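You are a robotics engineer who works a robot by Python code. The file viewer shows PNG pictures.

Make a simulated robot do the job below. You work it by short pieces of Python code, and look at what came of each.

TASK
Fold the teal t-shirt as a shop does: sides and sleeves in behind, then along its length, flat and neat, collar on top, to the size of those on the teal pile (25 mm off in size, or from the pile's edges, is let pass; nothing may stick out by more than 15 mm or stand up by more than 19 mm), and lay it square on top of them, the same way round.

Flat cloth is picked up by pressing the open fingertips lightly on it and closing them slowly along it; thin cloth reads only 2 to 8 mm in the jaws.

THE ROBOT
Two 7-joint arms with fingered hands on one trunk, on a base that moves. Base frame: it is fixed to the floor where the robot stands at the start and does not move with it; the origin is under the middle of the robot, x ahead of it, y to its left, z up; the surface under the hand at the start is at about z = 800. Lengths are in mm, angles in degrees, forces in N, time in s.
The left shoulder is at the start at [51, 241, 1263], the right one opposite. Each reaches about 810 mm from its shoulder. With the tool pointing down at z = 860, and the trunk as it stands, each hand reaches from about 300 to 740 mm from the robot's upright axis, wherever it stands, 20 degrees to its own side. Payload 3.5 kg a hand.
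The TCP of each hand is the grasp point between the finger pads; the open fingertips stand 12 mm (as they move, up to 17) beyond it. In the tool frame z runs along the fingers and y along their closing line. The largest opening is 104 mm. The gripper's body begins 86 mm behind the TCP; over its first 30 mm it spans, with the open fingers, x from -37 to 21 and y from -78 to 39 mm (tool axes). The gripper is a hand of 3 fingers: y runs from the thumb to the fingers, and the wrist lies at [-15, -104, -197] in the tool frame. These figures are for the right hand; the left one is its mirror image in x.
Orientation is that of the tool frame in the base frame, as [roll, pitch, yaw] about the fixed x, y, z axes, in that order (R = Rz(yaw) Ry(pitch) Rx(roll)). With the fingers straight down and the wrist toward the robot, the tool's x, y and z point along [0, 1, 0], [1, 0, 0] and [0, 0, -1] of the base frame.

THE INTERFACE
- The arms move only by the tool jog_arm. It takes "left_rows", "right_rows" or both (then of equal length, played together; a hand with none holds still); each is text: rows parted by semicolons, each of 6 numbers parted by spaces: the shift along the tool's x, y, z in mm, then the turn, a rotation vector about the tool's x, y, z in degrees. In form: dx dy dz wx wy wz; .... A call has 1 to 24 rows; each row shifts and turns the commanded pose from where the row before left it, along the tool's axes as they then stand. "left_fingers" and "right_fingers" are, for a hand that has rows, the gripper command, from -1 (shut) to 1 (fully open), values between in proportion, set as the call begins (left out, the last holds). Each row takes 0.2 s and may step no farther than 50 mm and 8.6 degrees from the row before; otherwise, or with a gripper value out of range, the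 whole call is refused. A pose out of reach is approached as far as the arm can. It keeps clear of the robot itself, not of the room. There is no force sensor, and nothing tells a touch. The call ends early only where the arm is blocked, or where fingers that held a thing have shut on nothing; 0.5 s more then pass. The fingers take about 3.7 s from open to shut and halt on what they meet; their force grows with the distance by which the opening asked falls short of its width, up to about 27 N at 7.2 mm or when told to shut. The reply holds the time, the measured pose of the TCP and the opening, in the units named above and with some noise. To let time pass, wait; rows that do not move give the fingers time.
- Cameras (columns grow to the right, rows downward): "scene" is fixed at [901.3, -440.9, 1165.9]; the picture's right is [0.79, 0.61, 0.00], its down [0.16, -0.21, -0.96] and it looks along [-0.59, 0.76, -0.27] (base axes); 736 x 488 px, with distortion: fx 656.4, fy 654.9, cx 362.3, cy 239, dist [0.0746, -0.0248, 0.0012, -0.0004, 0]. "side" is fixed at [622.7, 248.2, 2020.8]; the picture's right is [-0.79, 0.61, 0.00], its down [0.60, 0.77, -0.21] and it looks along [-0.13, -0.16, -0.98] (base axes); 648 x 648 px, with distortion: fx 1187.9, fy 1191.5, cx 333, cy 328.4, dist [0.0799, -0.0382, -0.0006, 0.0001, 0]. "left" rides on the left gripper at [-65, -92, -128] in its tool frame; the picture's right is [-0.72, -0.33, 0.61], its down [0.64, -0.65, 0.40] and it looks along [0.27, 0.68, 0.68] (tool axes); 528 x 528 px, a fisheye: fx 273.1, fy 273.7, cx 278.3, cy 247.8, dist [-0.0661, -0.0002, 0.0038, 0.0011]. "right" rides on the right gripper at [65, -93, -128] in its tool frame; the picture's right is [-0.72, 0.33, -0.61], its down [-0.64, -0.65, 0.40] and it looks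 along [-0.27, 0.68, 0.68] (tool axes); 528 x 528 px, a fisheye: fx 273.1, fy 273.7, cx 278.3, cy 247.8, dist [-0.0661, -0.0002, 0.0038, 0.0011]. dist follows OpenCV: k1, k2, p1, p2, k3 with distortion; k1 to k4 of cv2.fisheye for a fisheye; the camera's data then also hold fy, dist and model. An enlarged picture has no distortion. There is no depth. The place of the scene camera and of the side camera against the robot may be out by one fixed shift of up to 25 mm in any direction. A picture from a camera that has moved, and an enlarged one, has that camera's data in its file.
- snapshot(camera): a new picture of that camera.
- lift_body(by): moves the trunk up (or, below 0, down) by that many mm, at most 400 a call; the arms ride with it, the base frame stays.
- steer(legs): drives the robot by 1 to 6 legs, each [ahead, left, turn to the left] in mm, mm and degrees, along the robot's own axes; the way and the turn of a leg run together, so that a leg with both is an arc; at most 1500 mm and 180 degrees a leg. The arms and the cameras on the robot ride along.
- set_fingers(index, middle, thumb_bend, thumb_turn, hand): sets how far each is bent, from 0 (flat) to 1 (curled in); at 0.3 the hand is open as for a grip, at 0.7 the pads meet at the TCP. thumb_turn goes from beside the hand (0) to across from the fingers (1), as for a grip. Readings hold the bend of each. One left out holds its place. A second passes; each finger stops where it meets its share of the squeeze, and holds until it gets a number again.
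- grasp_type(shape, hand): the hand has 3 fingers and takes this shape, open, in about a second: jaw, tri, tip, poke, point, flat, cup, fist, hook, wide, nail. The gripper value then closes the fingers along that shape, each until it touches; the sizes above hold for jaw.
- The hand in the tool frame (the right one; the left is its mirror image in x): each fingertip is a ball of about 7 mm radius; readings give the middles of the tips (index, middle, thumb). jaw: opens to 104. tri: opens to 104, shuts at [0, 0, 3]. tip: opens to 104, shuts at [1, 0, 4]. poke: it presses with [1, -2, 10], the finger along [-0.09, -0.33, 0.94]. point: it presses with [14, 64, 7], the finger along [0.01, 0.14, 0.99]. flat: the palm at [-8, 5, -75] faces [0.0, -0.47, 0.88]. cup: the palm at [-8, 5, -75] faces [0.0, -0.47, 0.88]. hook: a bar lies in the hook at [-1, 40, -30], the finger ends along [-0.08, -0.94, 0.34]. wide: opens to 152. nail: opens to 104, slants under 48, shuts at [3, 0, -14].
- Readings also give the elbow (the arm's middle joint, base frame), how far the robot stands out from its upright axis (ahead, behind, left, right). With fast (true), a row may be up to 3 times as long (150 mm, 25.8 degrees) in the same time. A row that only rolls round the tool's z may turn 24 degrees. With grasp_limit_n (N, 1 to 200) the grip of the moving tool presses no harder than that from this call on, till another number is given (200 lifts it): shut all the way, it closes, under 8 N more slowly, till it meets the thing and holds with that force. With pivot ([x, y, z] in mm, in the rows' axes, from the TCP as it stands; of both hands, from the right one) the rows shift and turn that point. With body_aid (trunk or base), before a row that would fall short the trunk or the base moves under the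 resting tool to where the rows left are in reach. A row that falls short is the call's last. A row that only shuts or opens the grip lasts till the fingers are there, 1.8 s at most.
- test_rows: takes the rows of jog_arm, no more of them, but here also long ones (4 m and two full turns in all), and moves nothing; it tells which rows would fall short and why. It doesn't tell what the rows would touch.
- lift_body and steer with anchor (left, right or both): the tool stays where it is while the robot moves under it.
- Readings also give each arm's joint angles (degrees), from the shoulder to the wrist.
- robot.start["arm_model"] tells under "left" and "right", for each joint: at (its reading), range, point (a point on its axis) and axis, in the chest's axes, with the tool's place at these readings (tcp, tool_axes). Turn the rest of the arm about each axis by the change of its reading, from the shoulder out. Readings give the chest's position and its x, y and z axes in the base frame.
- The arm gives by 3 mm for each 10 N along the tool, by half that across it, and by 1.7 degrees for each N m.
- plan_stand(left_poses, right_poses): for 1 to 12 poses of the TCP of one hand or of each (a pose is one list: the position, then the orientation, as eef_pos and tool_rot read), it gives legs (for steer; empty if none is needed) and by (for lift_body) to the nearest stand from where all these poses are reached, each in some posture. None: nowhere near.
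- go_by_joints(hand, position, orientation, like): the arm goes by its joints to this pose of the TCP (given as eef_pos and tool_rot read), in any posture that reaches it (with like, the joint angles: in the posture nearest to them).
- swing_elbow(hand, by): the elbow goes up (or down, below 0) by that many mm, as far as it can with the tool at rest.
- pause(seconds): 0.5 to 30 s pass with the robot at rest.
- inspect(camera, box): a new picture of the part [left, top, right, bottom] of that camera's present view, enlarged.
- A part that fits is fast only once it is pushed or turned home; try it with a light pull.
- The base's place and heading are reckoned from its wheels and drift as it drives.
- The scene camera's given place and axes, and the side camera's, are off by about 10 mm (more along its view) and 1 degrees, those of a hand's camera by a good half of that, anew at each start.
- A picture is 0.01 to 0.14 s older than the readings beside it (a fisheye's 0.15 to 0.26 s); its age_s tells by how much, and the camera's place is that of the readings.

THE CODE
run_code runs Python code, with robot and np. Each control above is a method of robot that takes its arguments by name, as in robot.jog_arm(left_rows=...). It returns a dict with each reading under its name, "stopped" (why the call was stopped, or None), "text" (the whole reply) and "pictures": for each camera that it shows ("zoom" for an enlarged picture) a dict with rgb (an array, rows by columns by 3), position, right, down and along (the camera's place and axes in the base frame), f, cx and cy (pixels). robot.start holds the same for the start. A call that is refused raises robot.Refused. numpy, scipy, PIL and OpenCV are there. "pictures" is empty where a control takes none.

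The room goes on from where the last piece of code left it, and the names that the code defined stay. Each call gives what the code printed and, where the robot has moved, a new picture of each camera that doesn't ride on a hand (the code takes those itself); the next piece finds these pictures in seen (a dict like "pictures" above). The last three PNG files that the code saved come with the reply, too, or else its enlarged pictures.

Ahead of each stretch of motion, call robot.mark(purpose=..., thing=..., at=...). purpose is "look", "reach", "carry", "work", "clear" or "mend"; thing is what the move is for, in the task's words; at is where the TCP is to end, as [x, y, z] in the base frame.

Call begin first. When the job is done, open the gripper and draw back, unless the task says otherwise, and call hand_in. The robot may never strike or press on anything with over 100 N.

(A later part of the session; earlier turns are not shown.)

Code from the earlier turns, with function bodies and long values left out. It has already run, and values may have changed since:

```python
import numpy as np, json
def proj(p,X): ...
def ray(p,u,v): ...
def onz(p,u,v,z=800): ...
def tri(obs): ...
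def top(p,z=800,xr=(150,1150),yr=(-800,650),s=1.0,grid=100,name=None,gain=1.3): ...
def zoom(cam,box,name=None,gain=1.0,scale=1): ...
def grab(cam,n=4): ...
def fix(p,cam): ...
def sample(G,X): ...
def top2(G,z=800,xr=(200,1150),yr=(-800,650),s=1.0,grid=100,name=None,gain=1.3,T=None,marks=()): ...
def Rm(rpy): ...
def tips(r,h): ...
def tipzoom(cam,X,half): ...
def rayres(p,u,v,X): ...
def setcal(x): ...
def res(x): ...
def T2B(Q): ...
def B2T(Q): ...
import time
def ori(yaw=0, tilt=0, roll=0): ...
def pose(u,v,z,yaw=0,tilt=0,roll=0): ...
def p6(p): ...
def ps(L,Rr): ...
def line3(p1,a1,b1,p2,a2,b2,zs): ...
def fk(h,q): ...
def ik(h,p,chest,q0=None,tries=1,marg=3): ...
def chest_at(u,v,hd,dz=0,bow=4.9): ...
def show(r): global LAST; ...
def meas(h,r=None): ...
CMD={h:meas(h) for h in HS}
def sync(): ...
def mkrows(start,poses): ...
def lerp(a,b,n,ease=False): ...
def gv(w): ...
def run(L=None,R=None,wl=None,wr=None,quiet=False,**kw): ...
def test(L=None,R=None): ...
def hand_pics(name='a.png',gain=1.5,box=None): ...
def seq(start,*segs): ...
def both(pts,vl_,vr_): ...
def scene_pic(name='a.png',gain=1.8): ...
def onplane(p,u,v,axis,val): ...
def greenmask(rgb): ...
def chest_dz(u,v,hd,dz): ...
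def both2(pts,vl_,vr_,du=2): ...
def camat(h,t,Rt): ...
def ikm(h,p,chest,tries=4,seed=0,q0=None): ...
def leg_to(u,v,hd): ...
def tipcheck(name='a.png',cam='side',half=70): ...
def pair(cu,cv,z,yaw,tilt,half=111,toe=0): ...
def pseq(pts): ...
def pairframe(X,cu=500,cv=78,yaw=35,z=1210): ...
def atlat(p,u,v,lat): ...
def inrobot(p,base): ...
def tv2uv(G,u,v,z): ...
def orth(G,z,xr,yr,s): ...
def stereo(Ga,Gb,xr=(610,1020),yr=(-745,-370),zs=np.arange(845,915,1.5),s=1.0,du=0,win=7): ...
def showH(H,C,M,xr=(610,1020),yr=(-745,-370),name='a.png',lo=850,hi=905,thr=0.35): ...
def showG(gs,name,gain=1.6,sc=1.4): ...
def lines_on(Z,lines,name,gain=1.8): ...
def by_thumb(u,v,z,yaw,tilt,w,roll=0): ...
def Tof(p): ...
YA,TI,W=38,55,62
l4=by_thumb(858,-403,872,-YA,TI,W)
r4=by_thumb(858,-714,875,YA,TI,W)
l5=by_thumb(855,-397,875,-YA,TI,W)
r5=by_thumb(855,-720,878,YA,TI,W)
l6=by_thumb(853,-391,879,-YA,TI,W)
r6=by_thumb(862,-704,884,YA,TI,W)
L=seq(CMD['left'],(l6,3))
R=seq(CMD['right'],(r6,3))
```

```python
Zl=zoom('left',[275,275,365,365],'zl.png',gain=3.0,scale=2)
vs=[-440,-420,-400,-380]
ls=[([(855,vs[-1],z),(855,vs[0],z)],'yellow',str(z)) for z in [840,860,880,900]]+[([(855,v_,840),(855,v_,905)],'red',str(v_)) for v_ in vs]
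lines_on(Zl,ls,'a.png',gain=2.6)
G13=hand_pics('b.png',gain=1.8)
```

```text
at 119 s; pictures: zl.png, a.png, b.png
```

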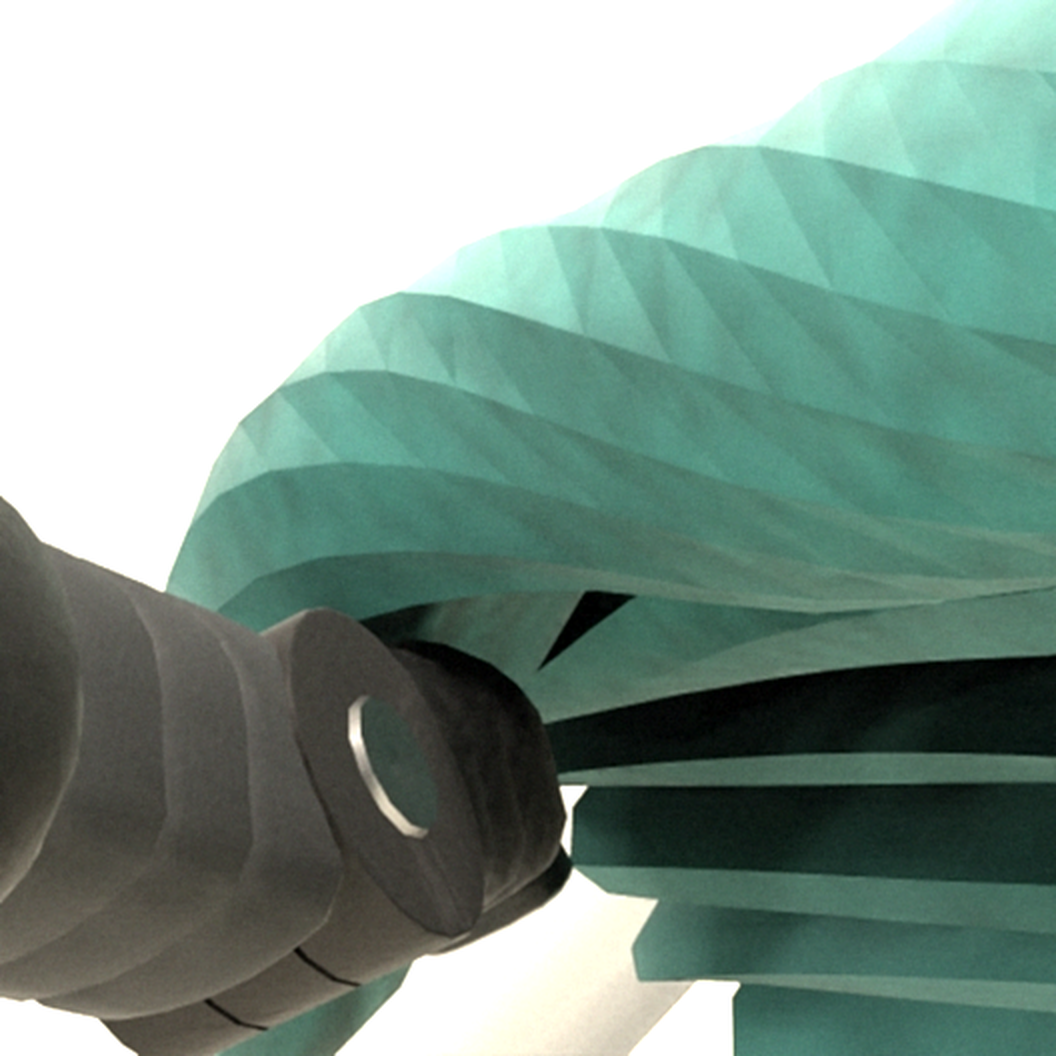

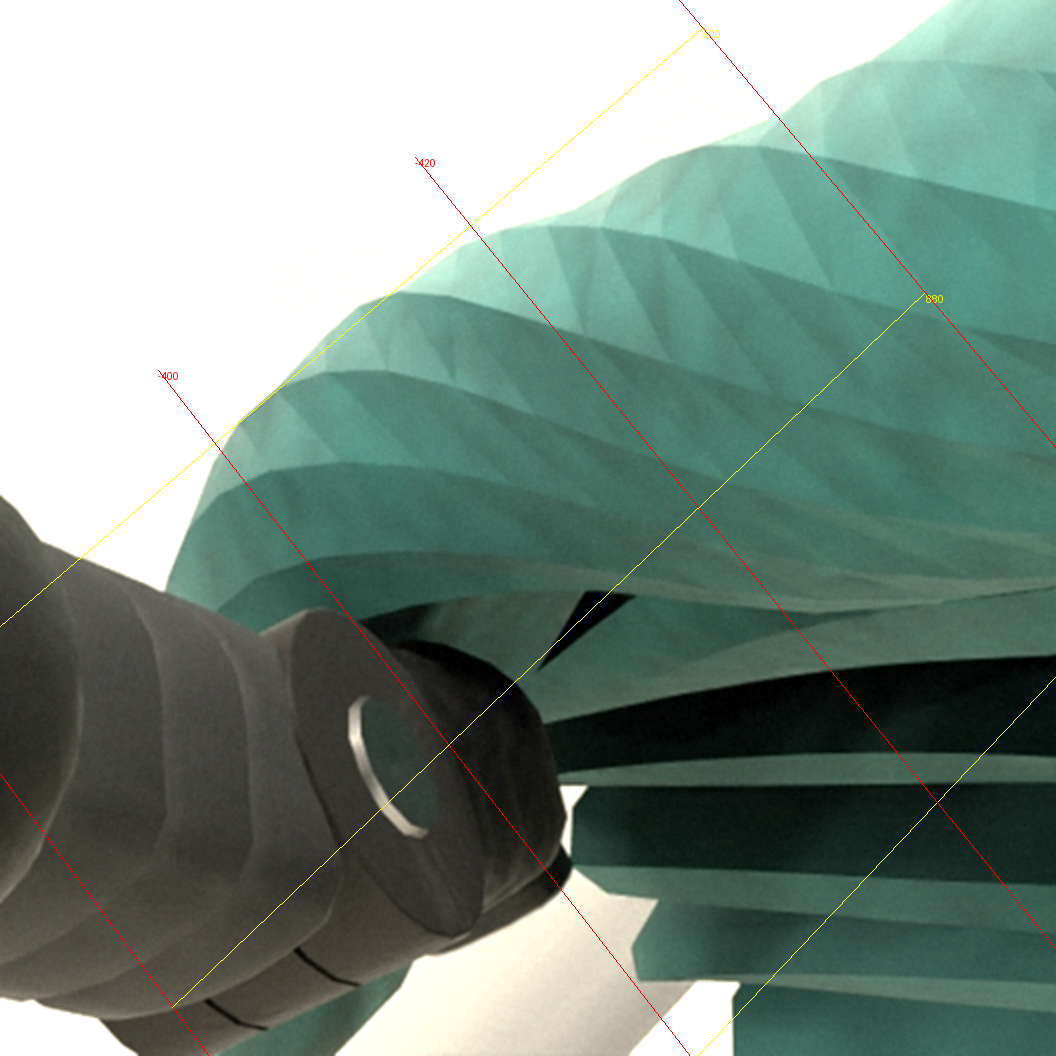

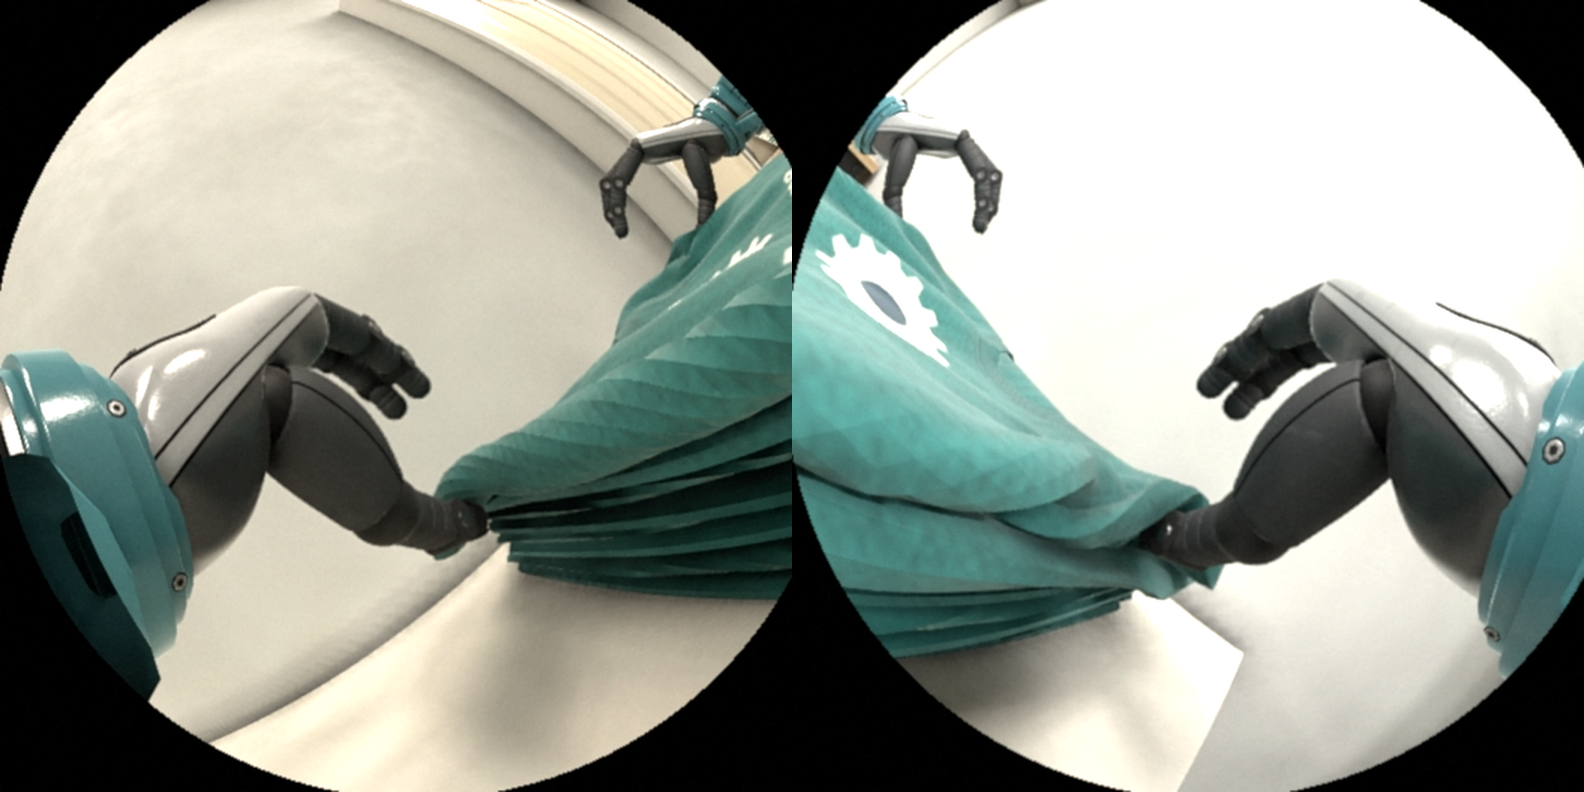

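```python
def rayT(Z,x,y,sc=2):
    d=np.array(Z['along'])+np.array(Z['right'])*(x/sc-Z['cx'])/Z['f']+np.array(Z['down'])*(y/sc-Z['cy'])/Z['f']
    o=B2T(np.array(Z['position'],float)); d=B2T(np.array(Z['position'],float)+d)-o
    return o,d/np.linalg.norm(d)
def hitT(Z,x,y,ax,val,sc=2):
    o,d=rayT(Z,x,y,sc); return np.round(o+d*(val-o[ax])/d[ax],0)
print(rayT(Zl,500,500)[0])
for (x,y) in [(1050,656),(900,665),(750,685),(650,703),(550,722)]:
    print('hem',(x,y),[hitT(Zl,x,y,1,v_).tolist() for v_ in (-405,-412,-420)])
for (x,y) in [(1050,786),(800,786),(570,785)]:
    print('pile top layer',(x,y),[hitT(Zl,x,y,1,v_).tolist() for v_ in (-412,-420)])
p=CMD['left']; print('thumb tip px',np.array(proj(Zl,p[0]+p[1]@np.array([0,-38.8,3]))).ravel()*2)
```

```text
[ 705.10027586 -358.09420685  910.        ]
hem (1050, 656) [[801.0, -405.0, 879.0], [816.0, -412.0, 874.0], [832.0, -420.0, 868.0]]
hem (900, 665) [[813.0, -405.0, 879.0], [829.0, -412.0, 874.0], [847.0, -420.0, 869.0]]
hem (750, 685) [[827.0, -405.0, 879.0], [845.0, -412.0, 874.0], [866.0, -420.0, 868.0]]
hem (650, 703) [[839.0, -405.0, 878.0], [859.0, -412.0, 873.0], [882.0, -420.0, 868.0]]
hem (550, 722) [[854.0, -405.0, 877.0], [876.0, -412.0, 873.0], [902.0, -420.0, 867.0]]
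pile top layer (1050, 786) [[824.0, -412.0, 867.0], [842.0, -420.0, 861.0]]
pile top layer (800, 786) [[849.0, -412.0, 868.0], [870.0, -420.0, 861.0]]
pile top layer (570, 785) [[881.0, -412.0, 868.0], [907.0, -420.0, 862.0]]
thumb tip px [349.83296753 872.78736803]
at 119 s; pictures: none, as the robot has not moved
```

```python
l7=by_thumb(862,-412,880,-YA,TI,W)
L=seq(CMD['left'],(l7,3))
r=run(L,None)
Zl=zoom('left',[240,240,440,440],'zl.png',gain=2.6,scale=2)
```

```text
left T [ 877.8 -424.6  913.5] rot [125.0, -0.1, 57.1] w 61.0 q [76.4, 26.4, -87.5, 50.3, 48.9, 24.4, 27.7] elb [ 467. -186. 1039.] tips [[-6.1, 38.2, 4.0], [11.8, 38.6, 3.9], [-0.2, -38.8, 3.0]]
right T [ 877.7 -691.8  917.1] rot [125.2, -0.1, 133.2] w 60.5 q [57.7, 13.6, -18.1, 44.7, 115.7, -36.4, -92.7] elb [ 434. -838.  973.] tips [[6.1, 37.9, 4.3], [-10.8, 37.5, 4.4], [0.0, -39.1, 3.4]]
stopped None t 120.0 base [165.6, -516.8, 4.6] chest [ 182. -531. 1155.] bow 9.9 [-249.0, 505.0]
at 120 s; pictures: scene, side, zl.png
```

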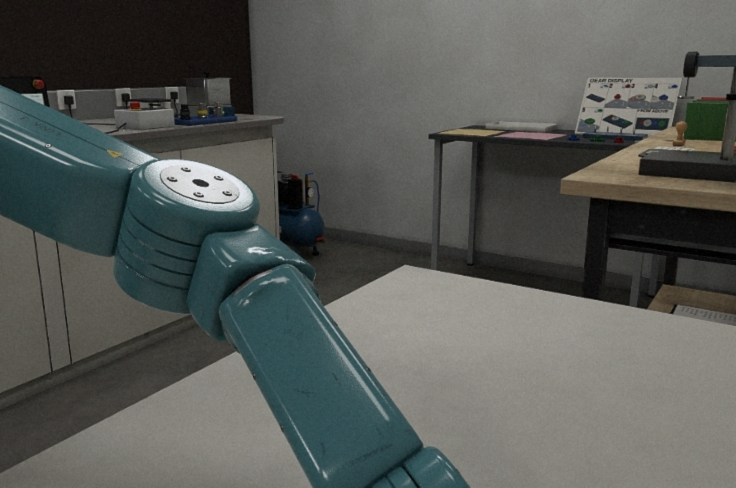

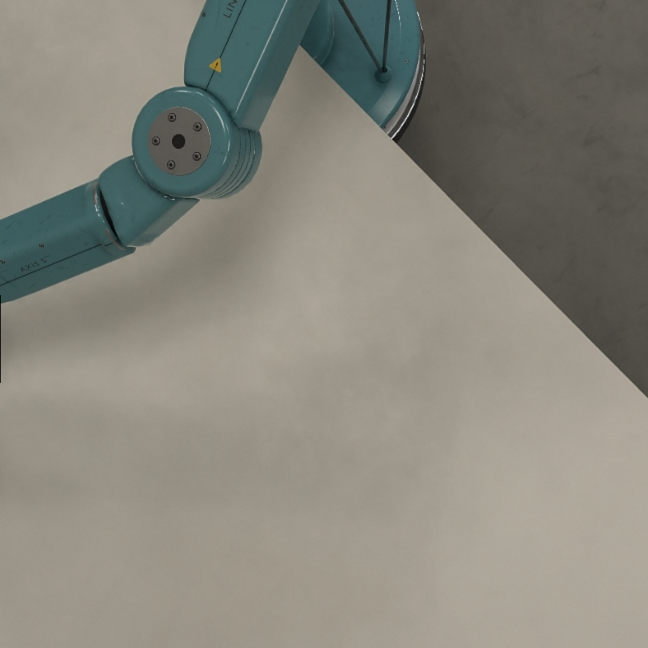

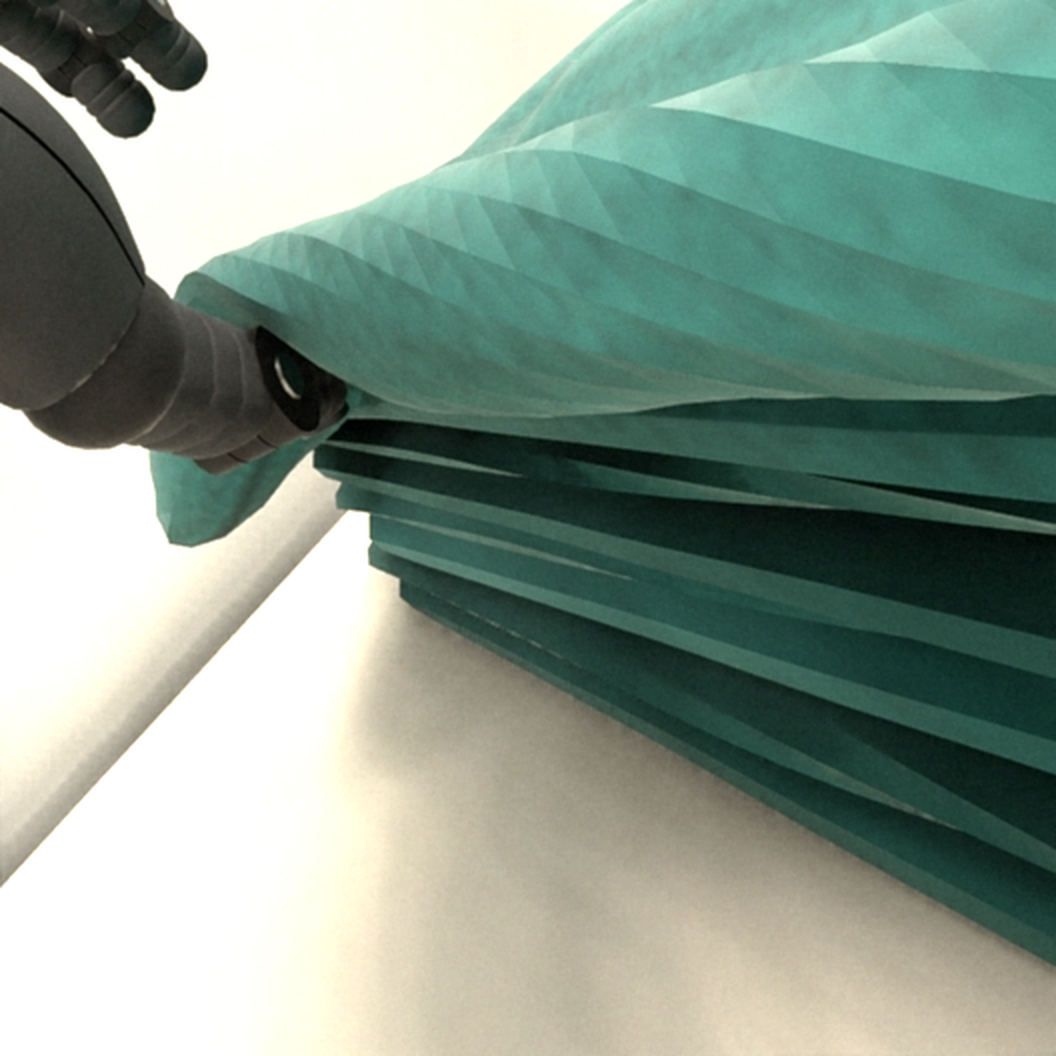

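```python
l8=by_thumb(869,-420,888,-YA,TI,4); r8=by_thumb(869,-696,892,YA,TI,4)
L=seq(CMD['left'],(l8,10),(l8,2)); R=seq(CMD['right'],(r8,10),(r8,2))
r=run(L,R,wl=0,wr=0,grasp_limit_n=16)
G14=hand_pics('a.png',gain=1.7)
```

```text
left T [ 871.5 -421.9  897.7] rot [125.0, -0.1, 57.2] w 0.0 q [74.3, 26.5, -86.7, 50.0, 48.7, 25.7, 26.4] elb [ 462. -185. 1030.] tips [[-6.2, 2.8, 4.0], [11.5, 2.2, 4.8], [-0.1, -13.2, 4.6]]
right T [ 871.7 -693.8  901.7] rot [125.2, -0.1, 133.2] w 0.0 q [56.0, 13.2, -16.4, 44.2, 116.3, -37.4, -95.4] elb [ 429. -835.  966.] tips [[6.7, 1.3, 3.5], [-11.4, 0.8, 4.8], [0.6, -11.9, 4.4]]
stopped None t 122.9 base [165.6, -516.8, 4.6] chest [ 182. -530. 1155.] bow 9.9 [-249.0, 505.0]
at 123 s; pictures: scene, side, a.png
```

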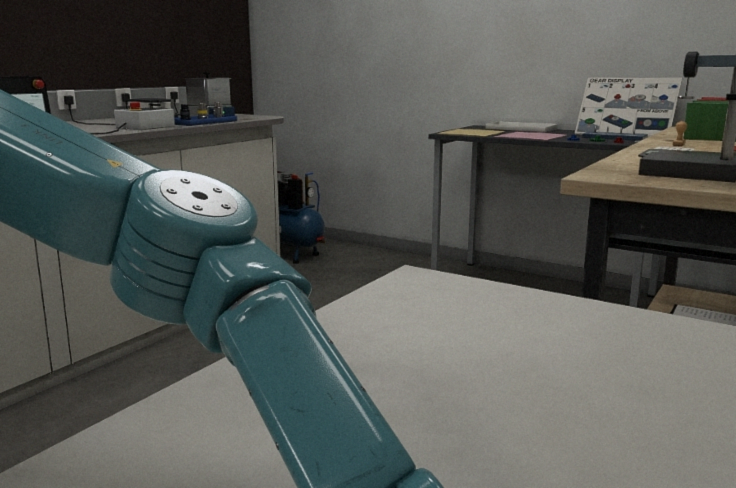

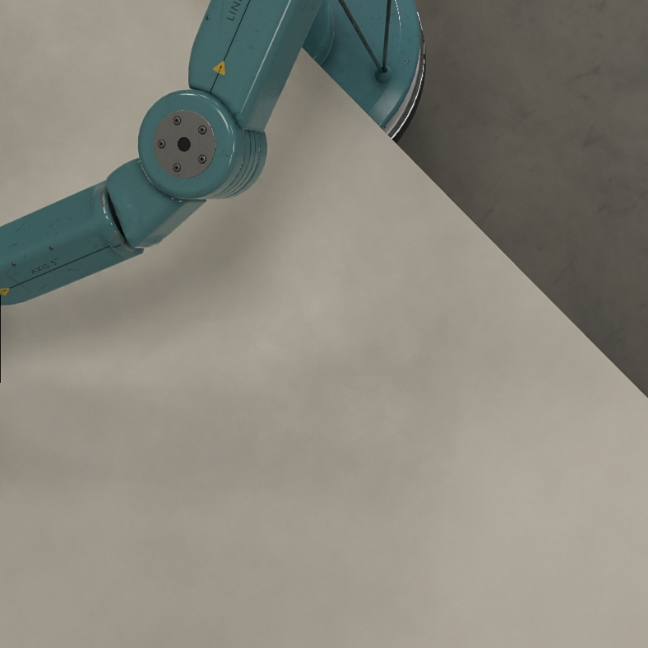

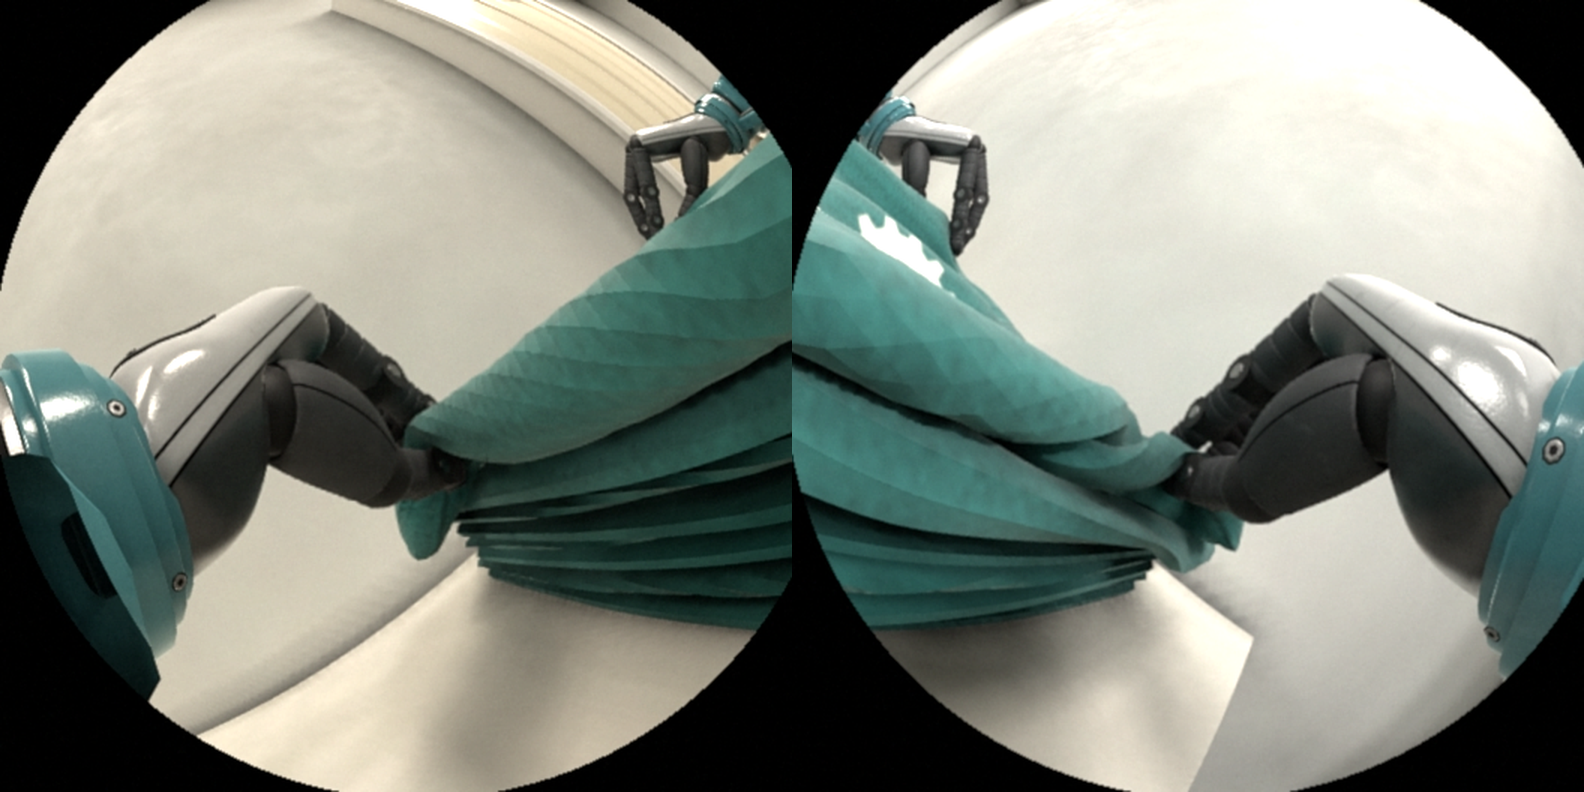

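```python
def lid(ang,rad=226,half=136,cv=-558,yaw=38,tilt=55,cu=645,cz=872):
    u_=cu+rad*np.cos(np.radians(ang)); z_=cz+rad*np.sin(np.radians(ang))
    return pose(u_,cv+half,z_,-yaw,tilt),pose(u_,cv-half,z_,yaw,tilt)
robot.mark(purpose='mend',thing='teal t-shirt: open the collar half',at=[float(x) for x in T2B(np.array([425,-425,850.]))])
P_=[lid(a) for a in (11,16,22,28,34,38)]
L=[p[0] for p in P_]; R=[p[1] for p in P_]
print(test(L,R))
r=run(L,R)
time.sleep(0.8)
G15=hand_pics('a.png',gain=1.7)
```

```text
every row is in reach
left fingertips at the last pose, as now bent (base frame): [[859.0, -354.0, 1010.0], [868.0, -340.0, 1010.0], [855.0, -344.0, 998.0]]
right fingertips at the last pose, as now bent (base frame): [[881.0, -609.0, 1010.0], [893.0, -622.0, 1009.0], [880.0, -619.0, 999.0]]
None
left T [ 823.9 -422.2 1010.8] rot [125.0, -0.1, 57.2] w 0.0 q [66.6, 39.3, -59.4, 84.8, 56.8, -3.1, 7.3] elb [ 424. -122. 1027.] tips [[-10.2, 1.0, 4.3], [12.3, 2.3, 5.3], [-0.7, -13.2, 3.9]]
right T [ 823.3 -693.5 1011.2] rot [124.8, 0.0, 133.5] w 0.0 q [55.7, 34.2, -36.2, 80.7, 102.2, -19.5, -50.2] elb [ 398. -930.  987.] tips [[6.4, -0.4, 3.7], [-12.2, -0.3, 4.3], [-1.7, -10.4, 4.6]]
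stopped None t 124.7 base [165.6, -516.8, 4.6] chest [ 182. -530. 1154.] bow 9.9 [-249.0, 505.0]
at 125 s; pictures: scene, side, a.png
```

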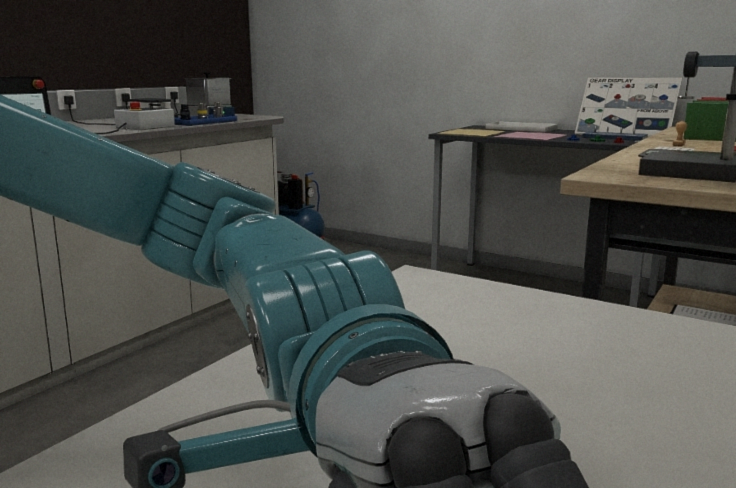

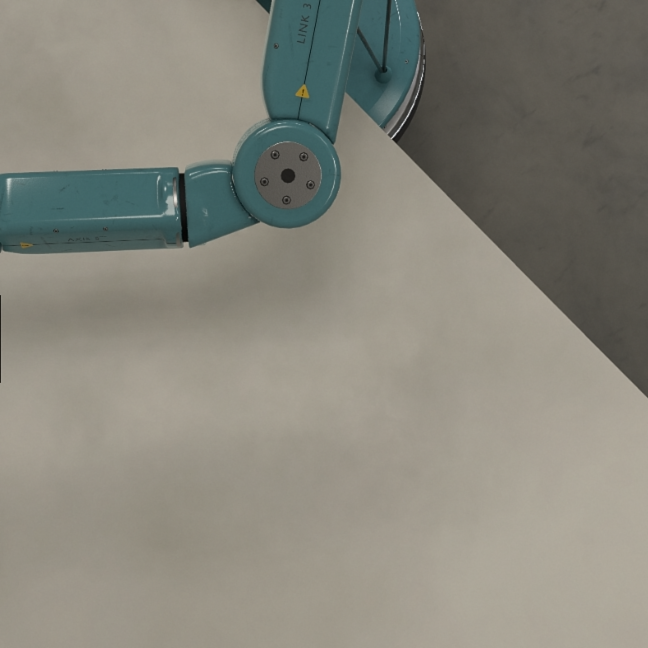

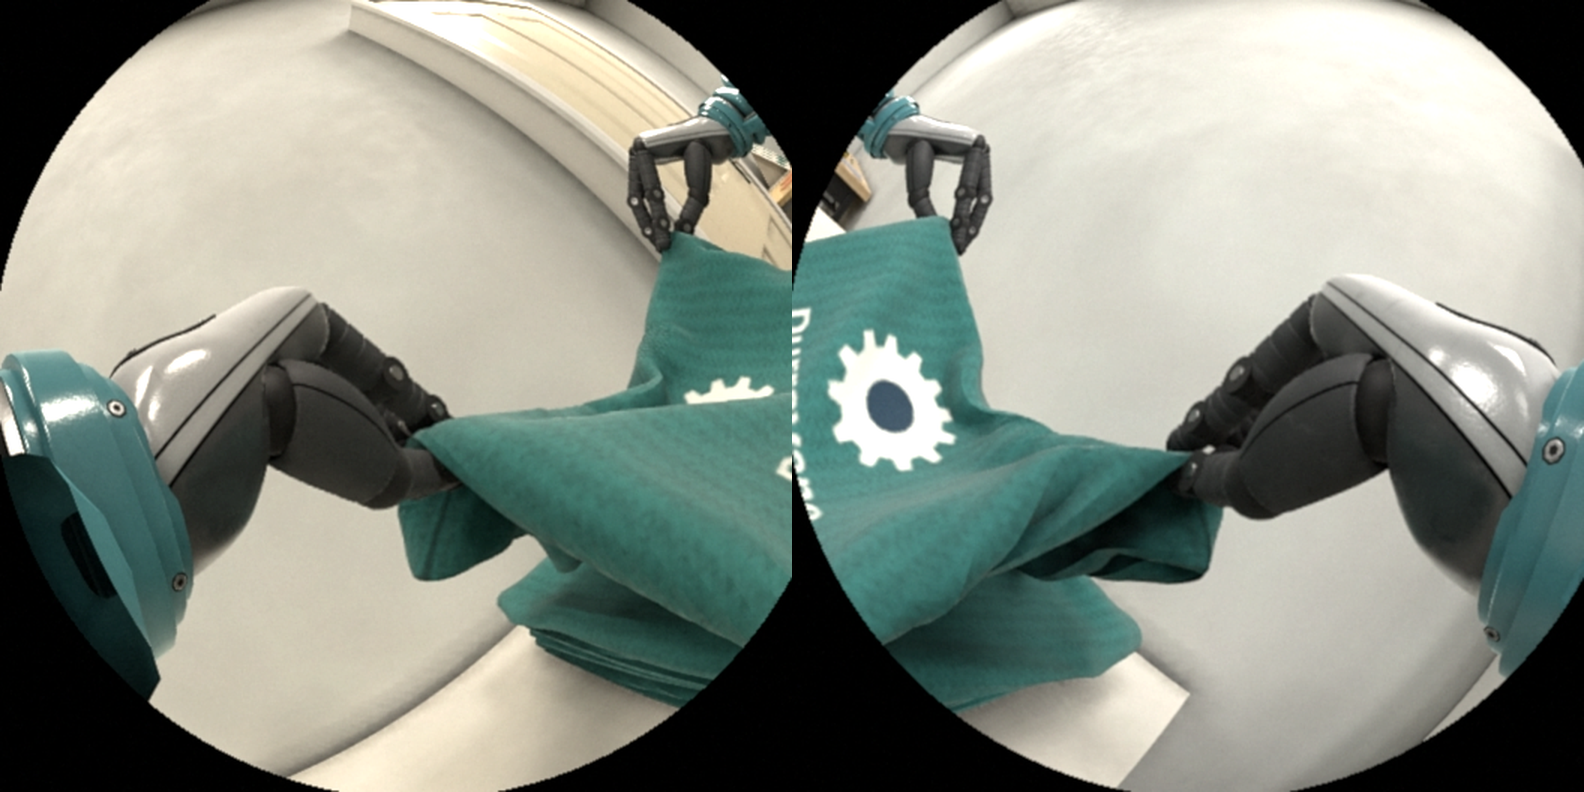

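```python
P_=[lid(a) for a in (44,50,56,60)]
L=[p[0] for p in P_]; R=[p[1] for p in P_]
r=run(L,R,quiet=True)
G16=hand_pics('b.png',gain=1.7)
r=robot.steer(legs=[[-235,0,0]]); LAST=r; sync(); show(r)
G17=hand_pics('a.png',gain=1.7)
```

```text
left T [ 523.8 -417.2 1068.1] rot [124.9, -0.1, 57.3] w 0.0 q [53.8, 40.7, -37.5, 106.8, 43.7, -23.0, 15.4] elb [ 155. -105.  994.] tips [[-10.2, 1.0, 4.3], [12.3, 2.3, 5.3], [-0.7, -13.2, 3.9]]
right T [ 524.  -689.3 1067.9] rot [124.8, 0.0, 133.2] w 0.0 q [54.7, 47.1, -38.1, 103.5, 65.9, -17.7, -2.0] elb [ 131. -979. 1012.] tips [[6.4, -0.4, 3.7], [-12.2, -0.3, 4.3], [-1.7, -10.4, 4.6]]
stopped None t 129.5 base [-67.6, -539.0, 4.5] chest [ -53. -527. 1155.] bow 9.9 [-249.0, 505.0]
at 130 s; pictures: scene, side, b.png, a.png
```

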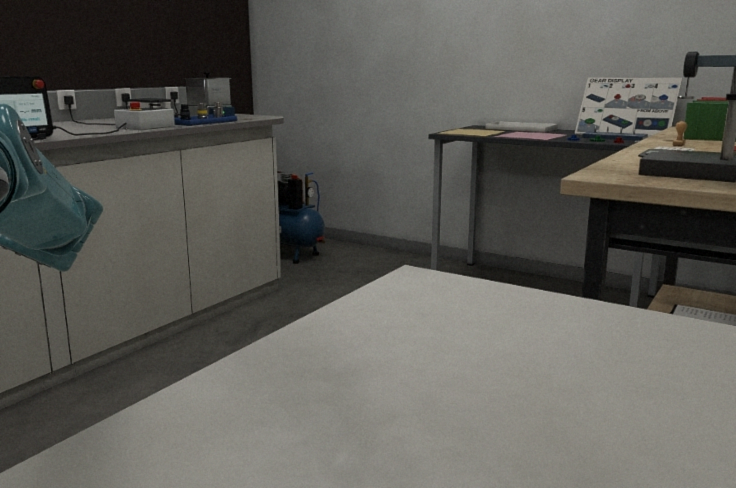

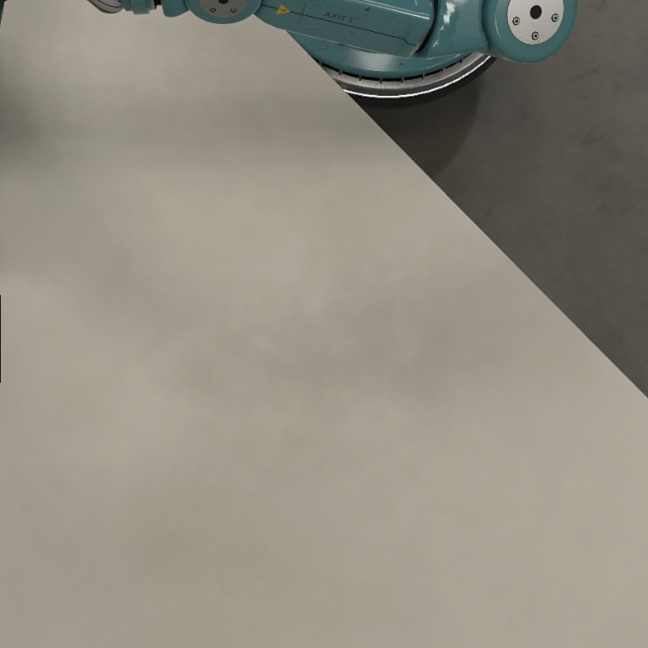

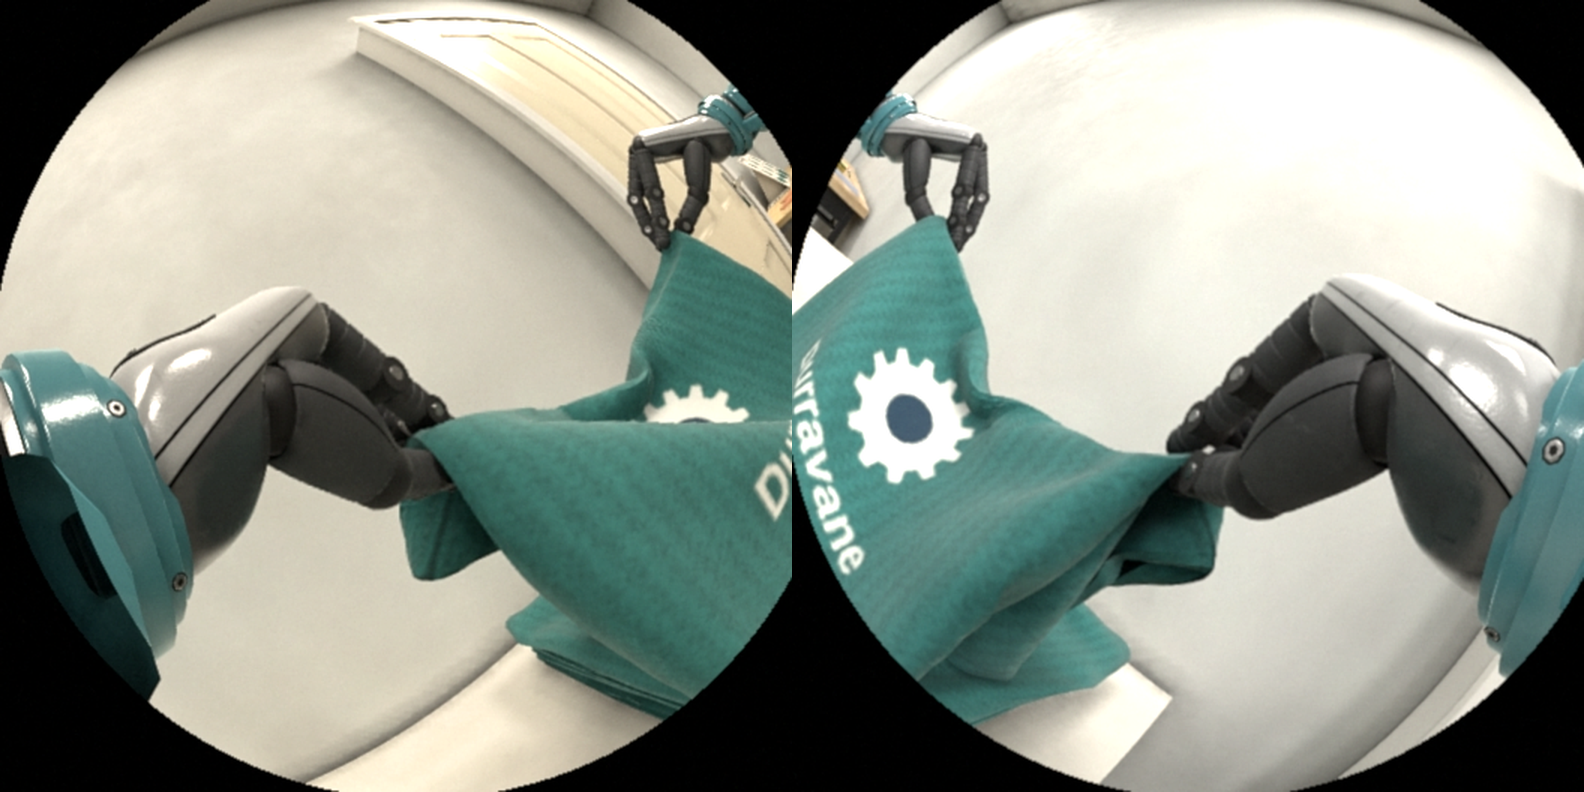

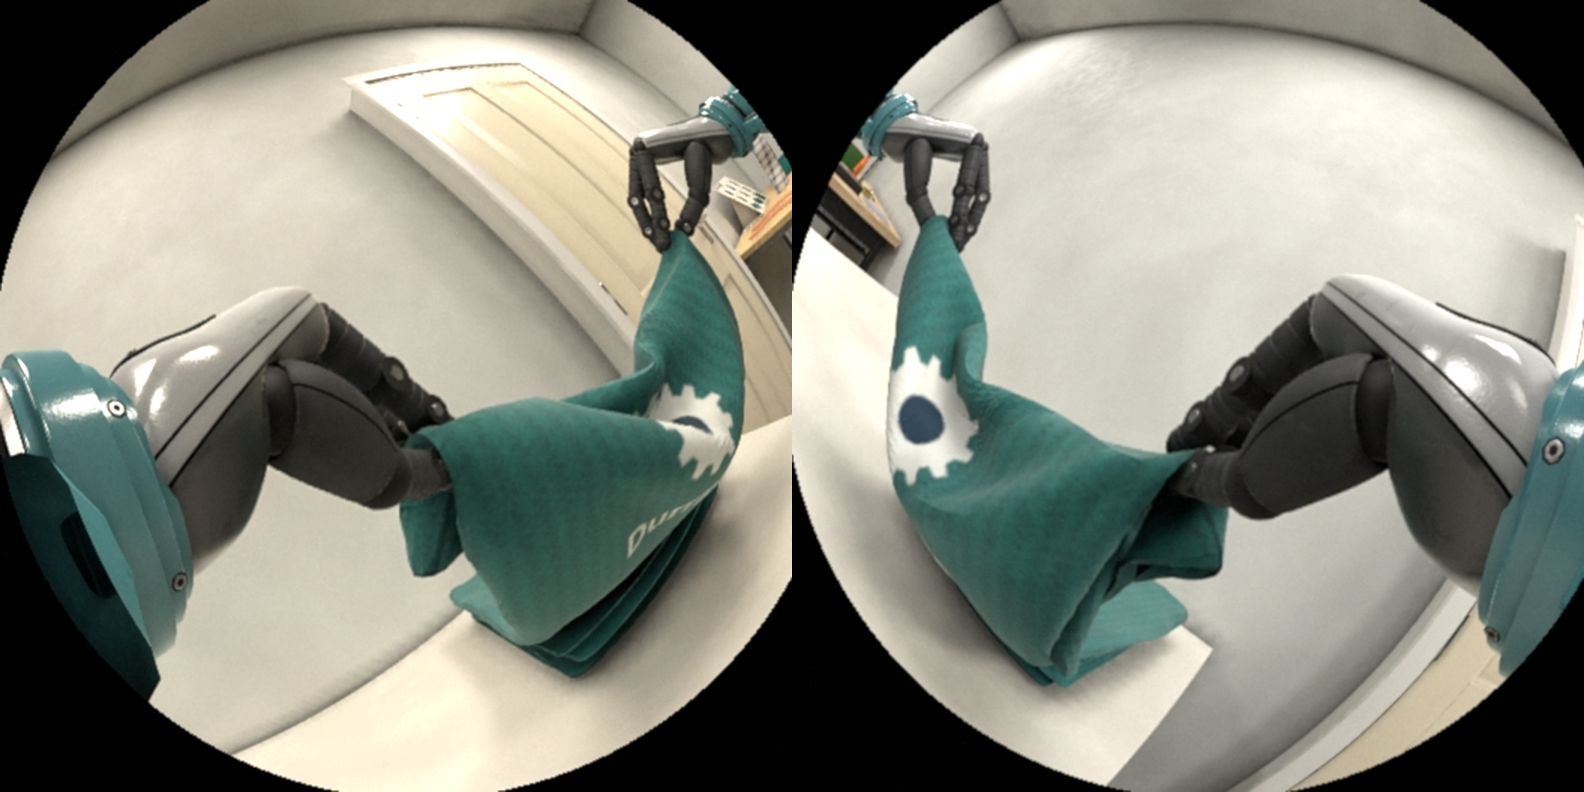

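```python
def two(u,z,half,cv=-555,yaw=38,tilt=55):
    return pose(u,cv+half,z,-yaw,tilt),pose(u,cv-half,z,yaw,tilt)
def path2(pts):
    L=[];R=[];pl,pr=CMD['left'],CMD['right']
    for (a,b),n in pts:
        L+=lerp(pl,a,n); R+=lerp(pr,b,n); pl,pr=a,b
    return L,R
L,R=path2([(two(460,1015,142),3),(two(418,945,146),3),(two(408,890,146),3),(two(414,848,146),3)])
print(test(L,R))
r=run(L,R)
time.sleep(0.5)
G18=hand_pics('a.png',gain=1.7)
```

```text
every row is in reach
left fingertips at the last pose, as now bent (base frame): [[447.0, -381.0, 846.0], [460.0, -363.0, 847.0], [445.0, -369.0, 835.0]]
right fingertips at the last pose, as now bent (base frame): [[473.0, -654.0, 846.0], [486.0, -667.0, 845.0], [475.0, -664.0, 836.0]]
None
left T [ 413.1 -409.8  848.2] rot [124.9, -0.1, 57.3] w 0.0 q [14.6, 39.2, -33.2, 106.9, 22.1, 4.5, 12.8] elb [  16. -109.  910.] tips [[-10.2, 1.0, 4.3], [11.8, 1.2, 4.5], [-0.7, -13.2, 3.9]]
right T [ 413.1 -701.   848.1] rot [125.1, -0.1, 133.1] w 0.0 q [21.9, 52.0, -43.6, 103.8, 43.8, 15.0, 2.3] elb [  24. -994.  959.] tips [[6.4, -0.4, 3.7], [-12.2, -0.3, 4.3], [-1.7, -10.4, 4.6]]
stopped None t 133.1 base [-68.1, -539.0, 4.5] chest [ -53. -527. 1155.] bow 9.9 [-249.0, 505.0]
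at 133 s; pictures: scene, side, a.png
```

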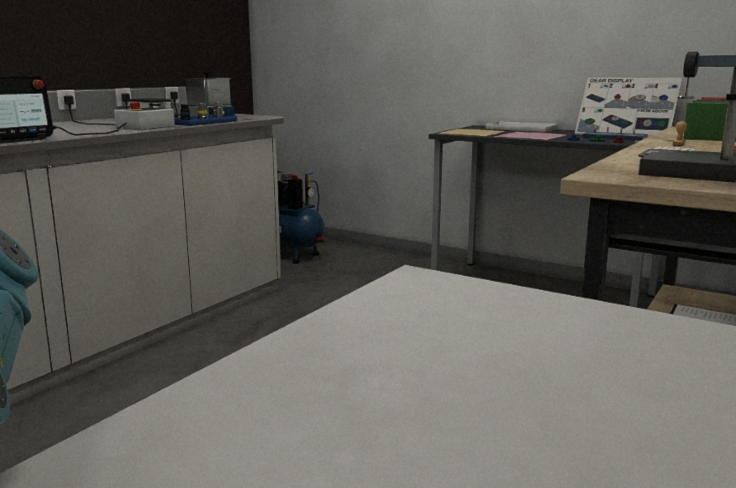

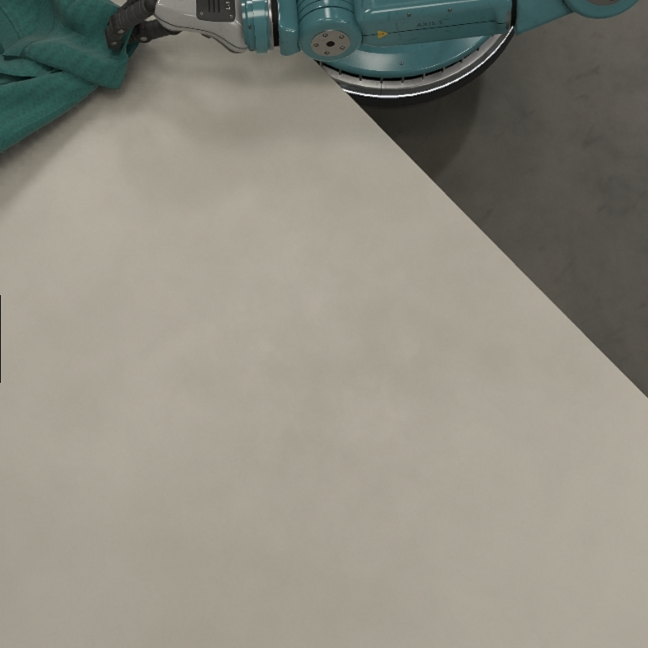

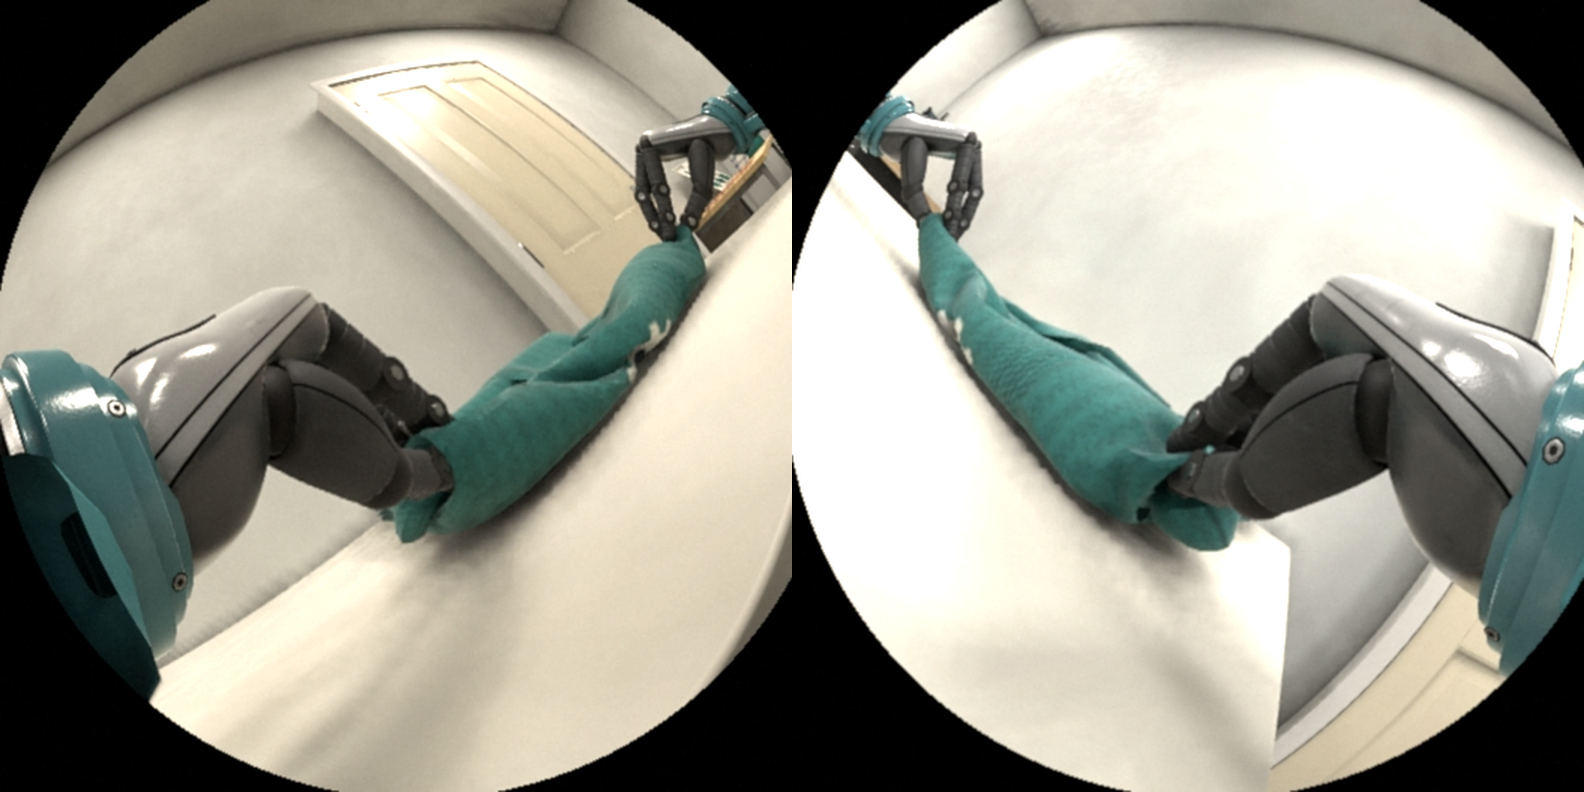

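```python
Zs=zoom('side',[0,0,200,200],'zs.png',gain=1.8,scale=2)
Zl=zoom('left',[240,130,500,390],'zl.png',gain=1.9,scale=2)
Zr=zoom('right',[60,130,320,390],'zr.png',gain=1.7,scale=2)
```

```text
at 133 s; pictures: zs.png, zl.png, zr.png
```

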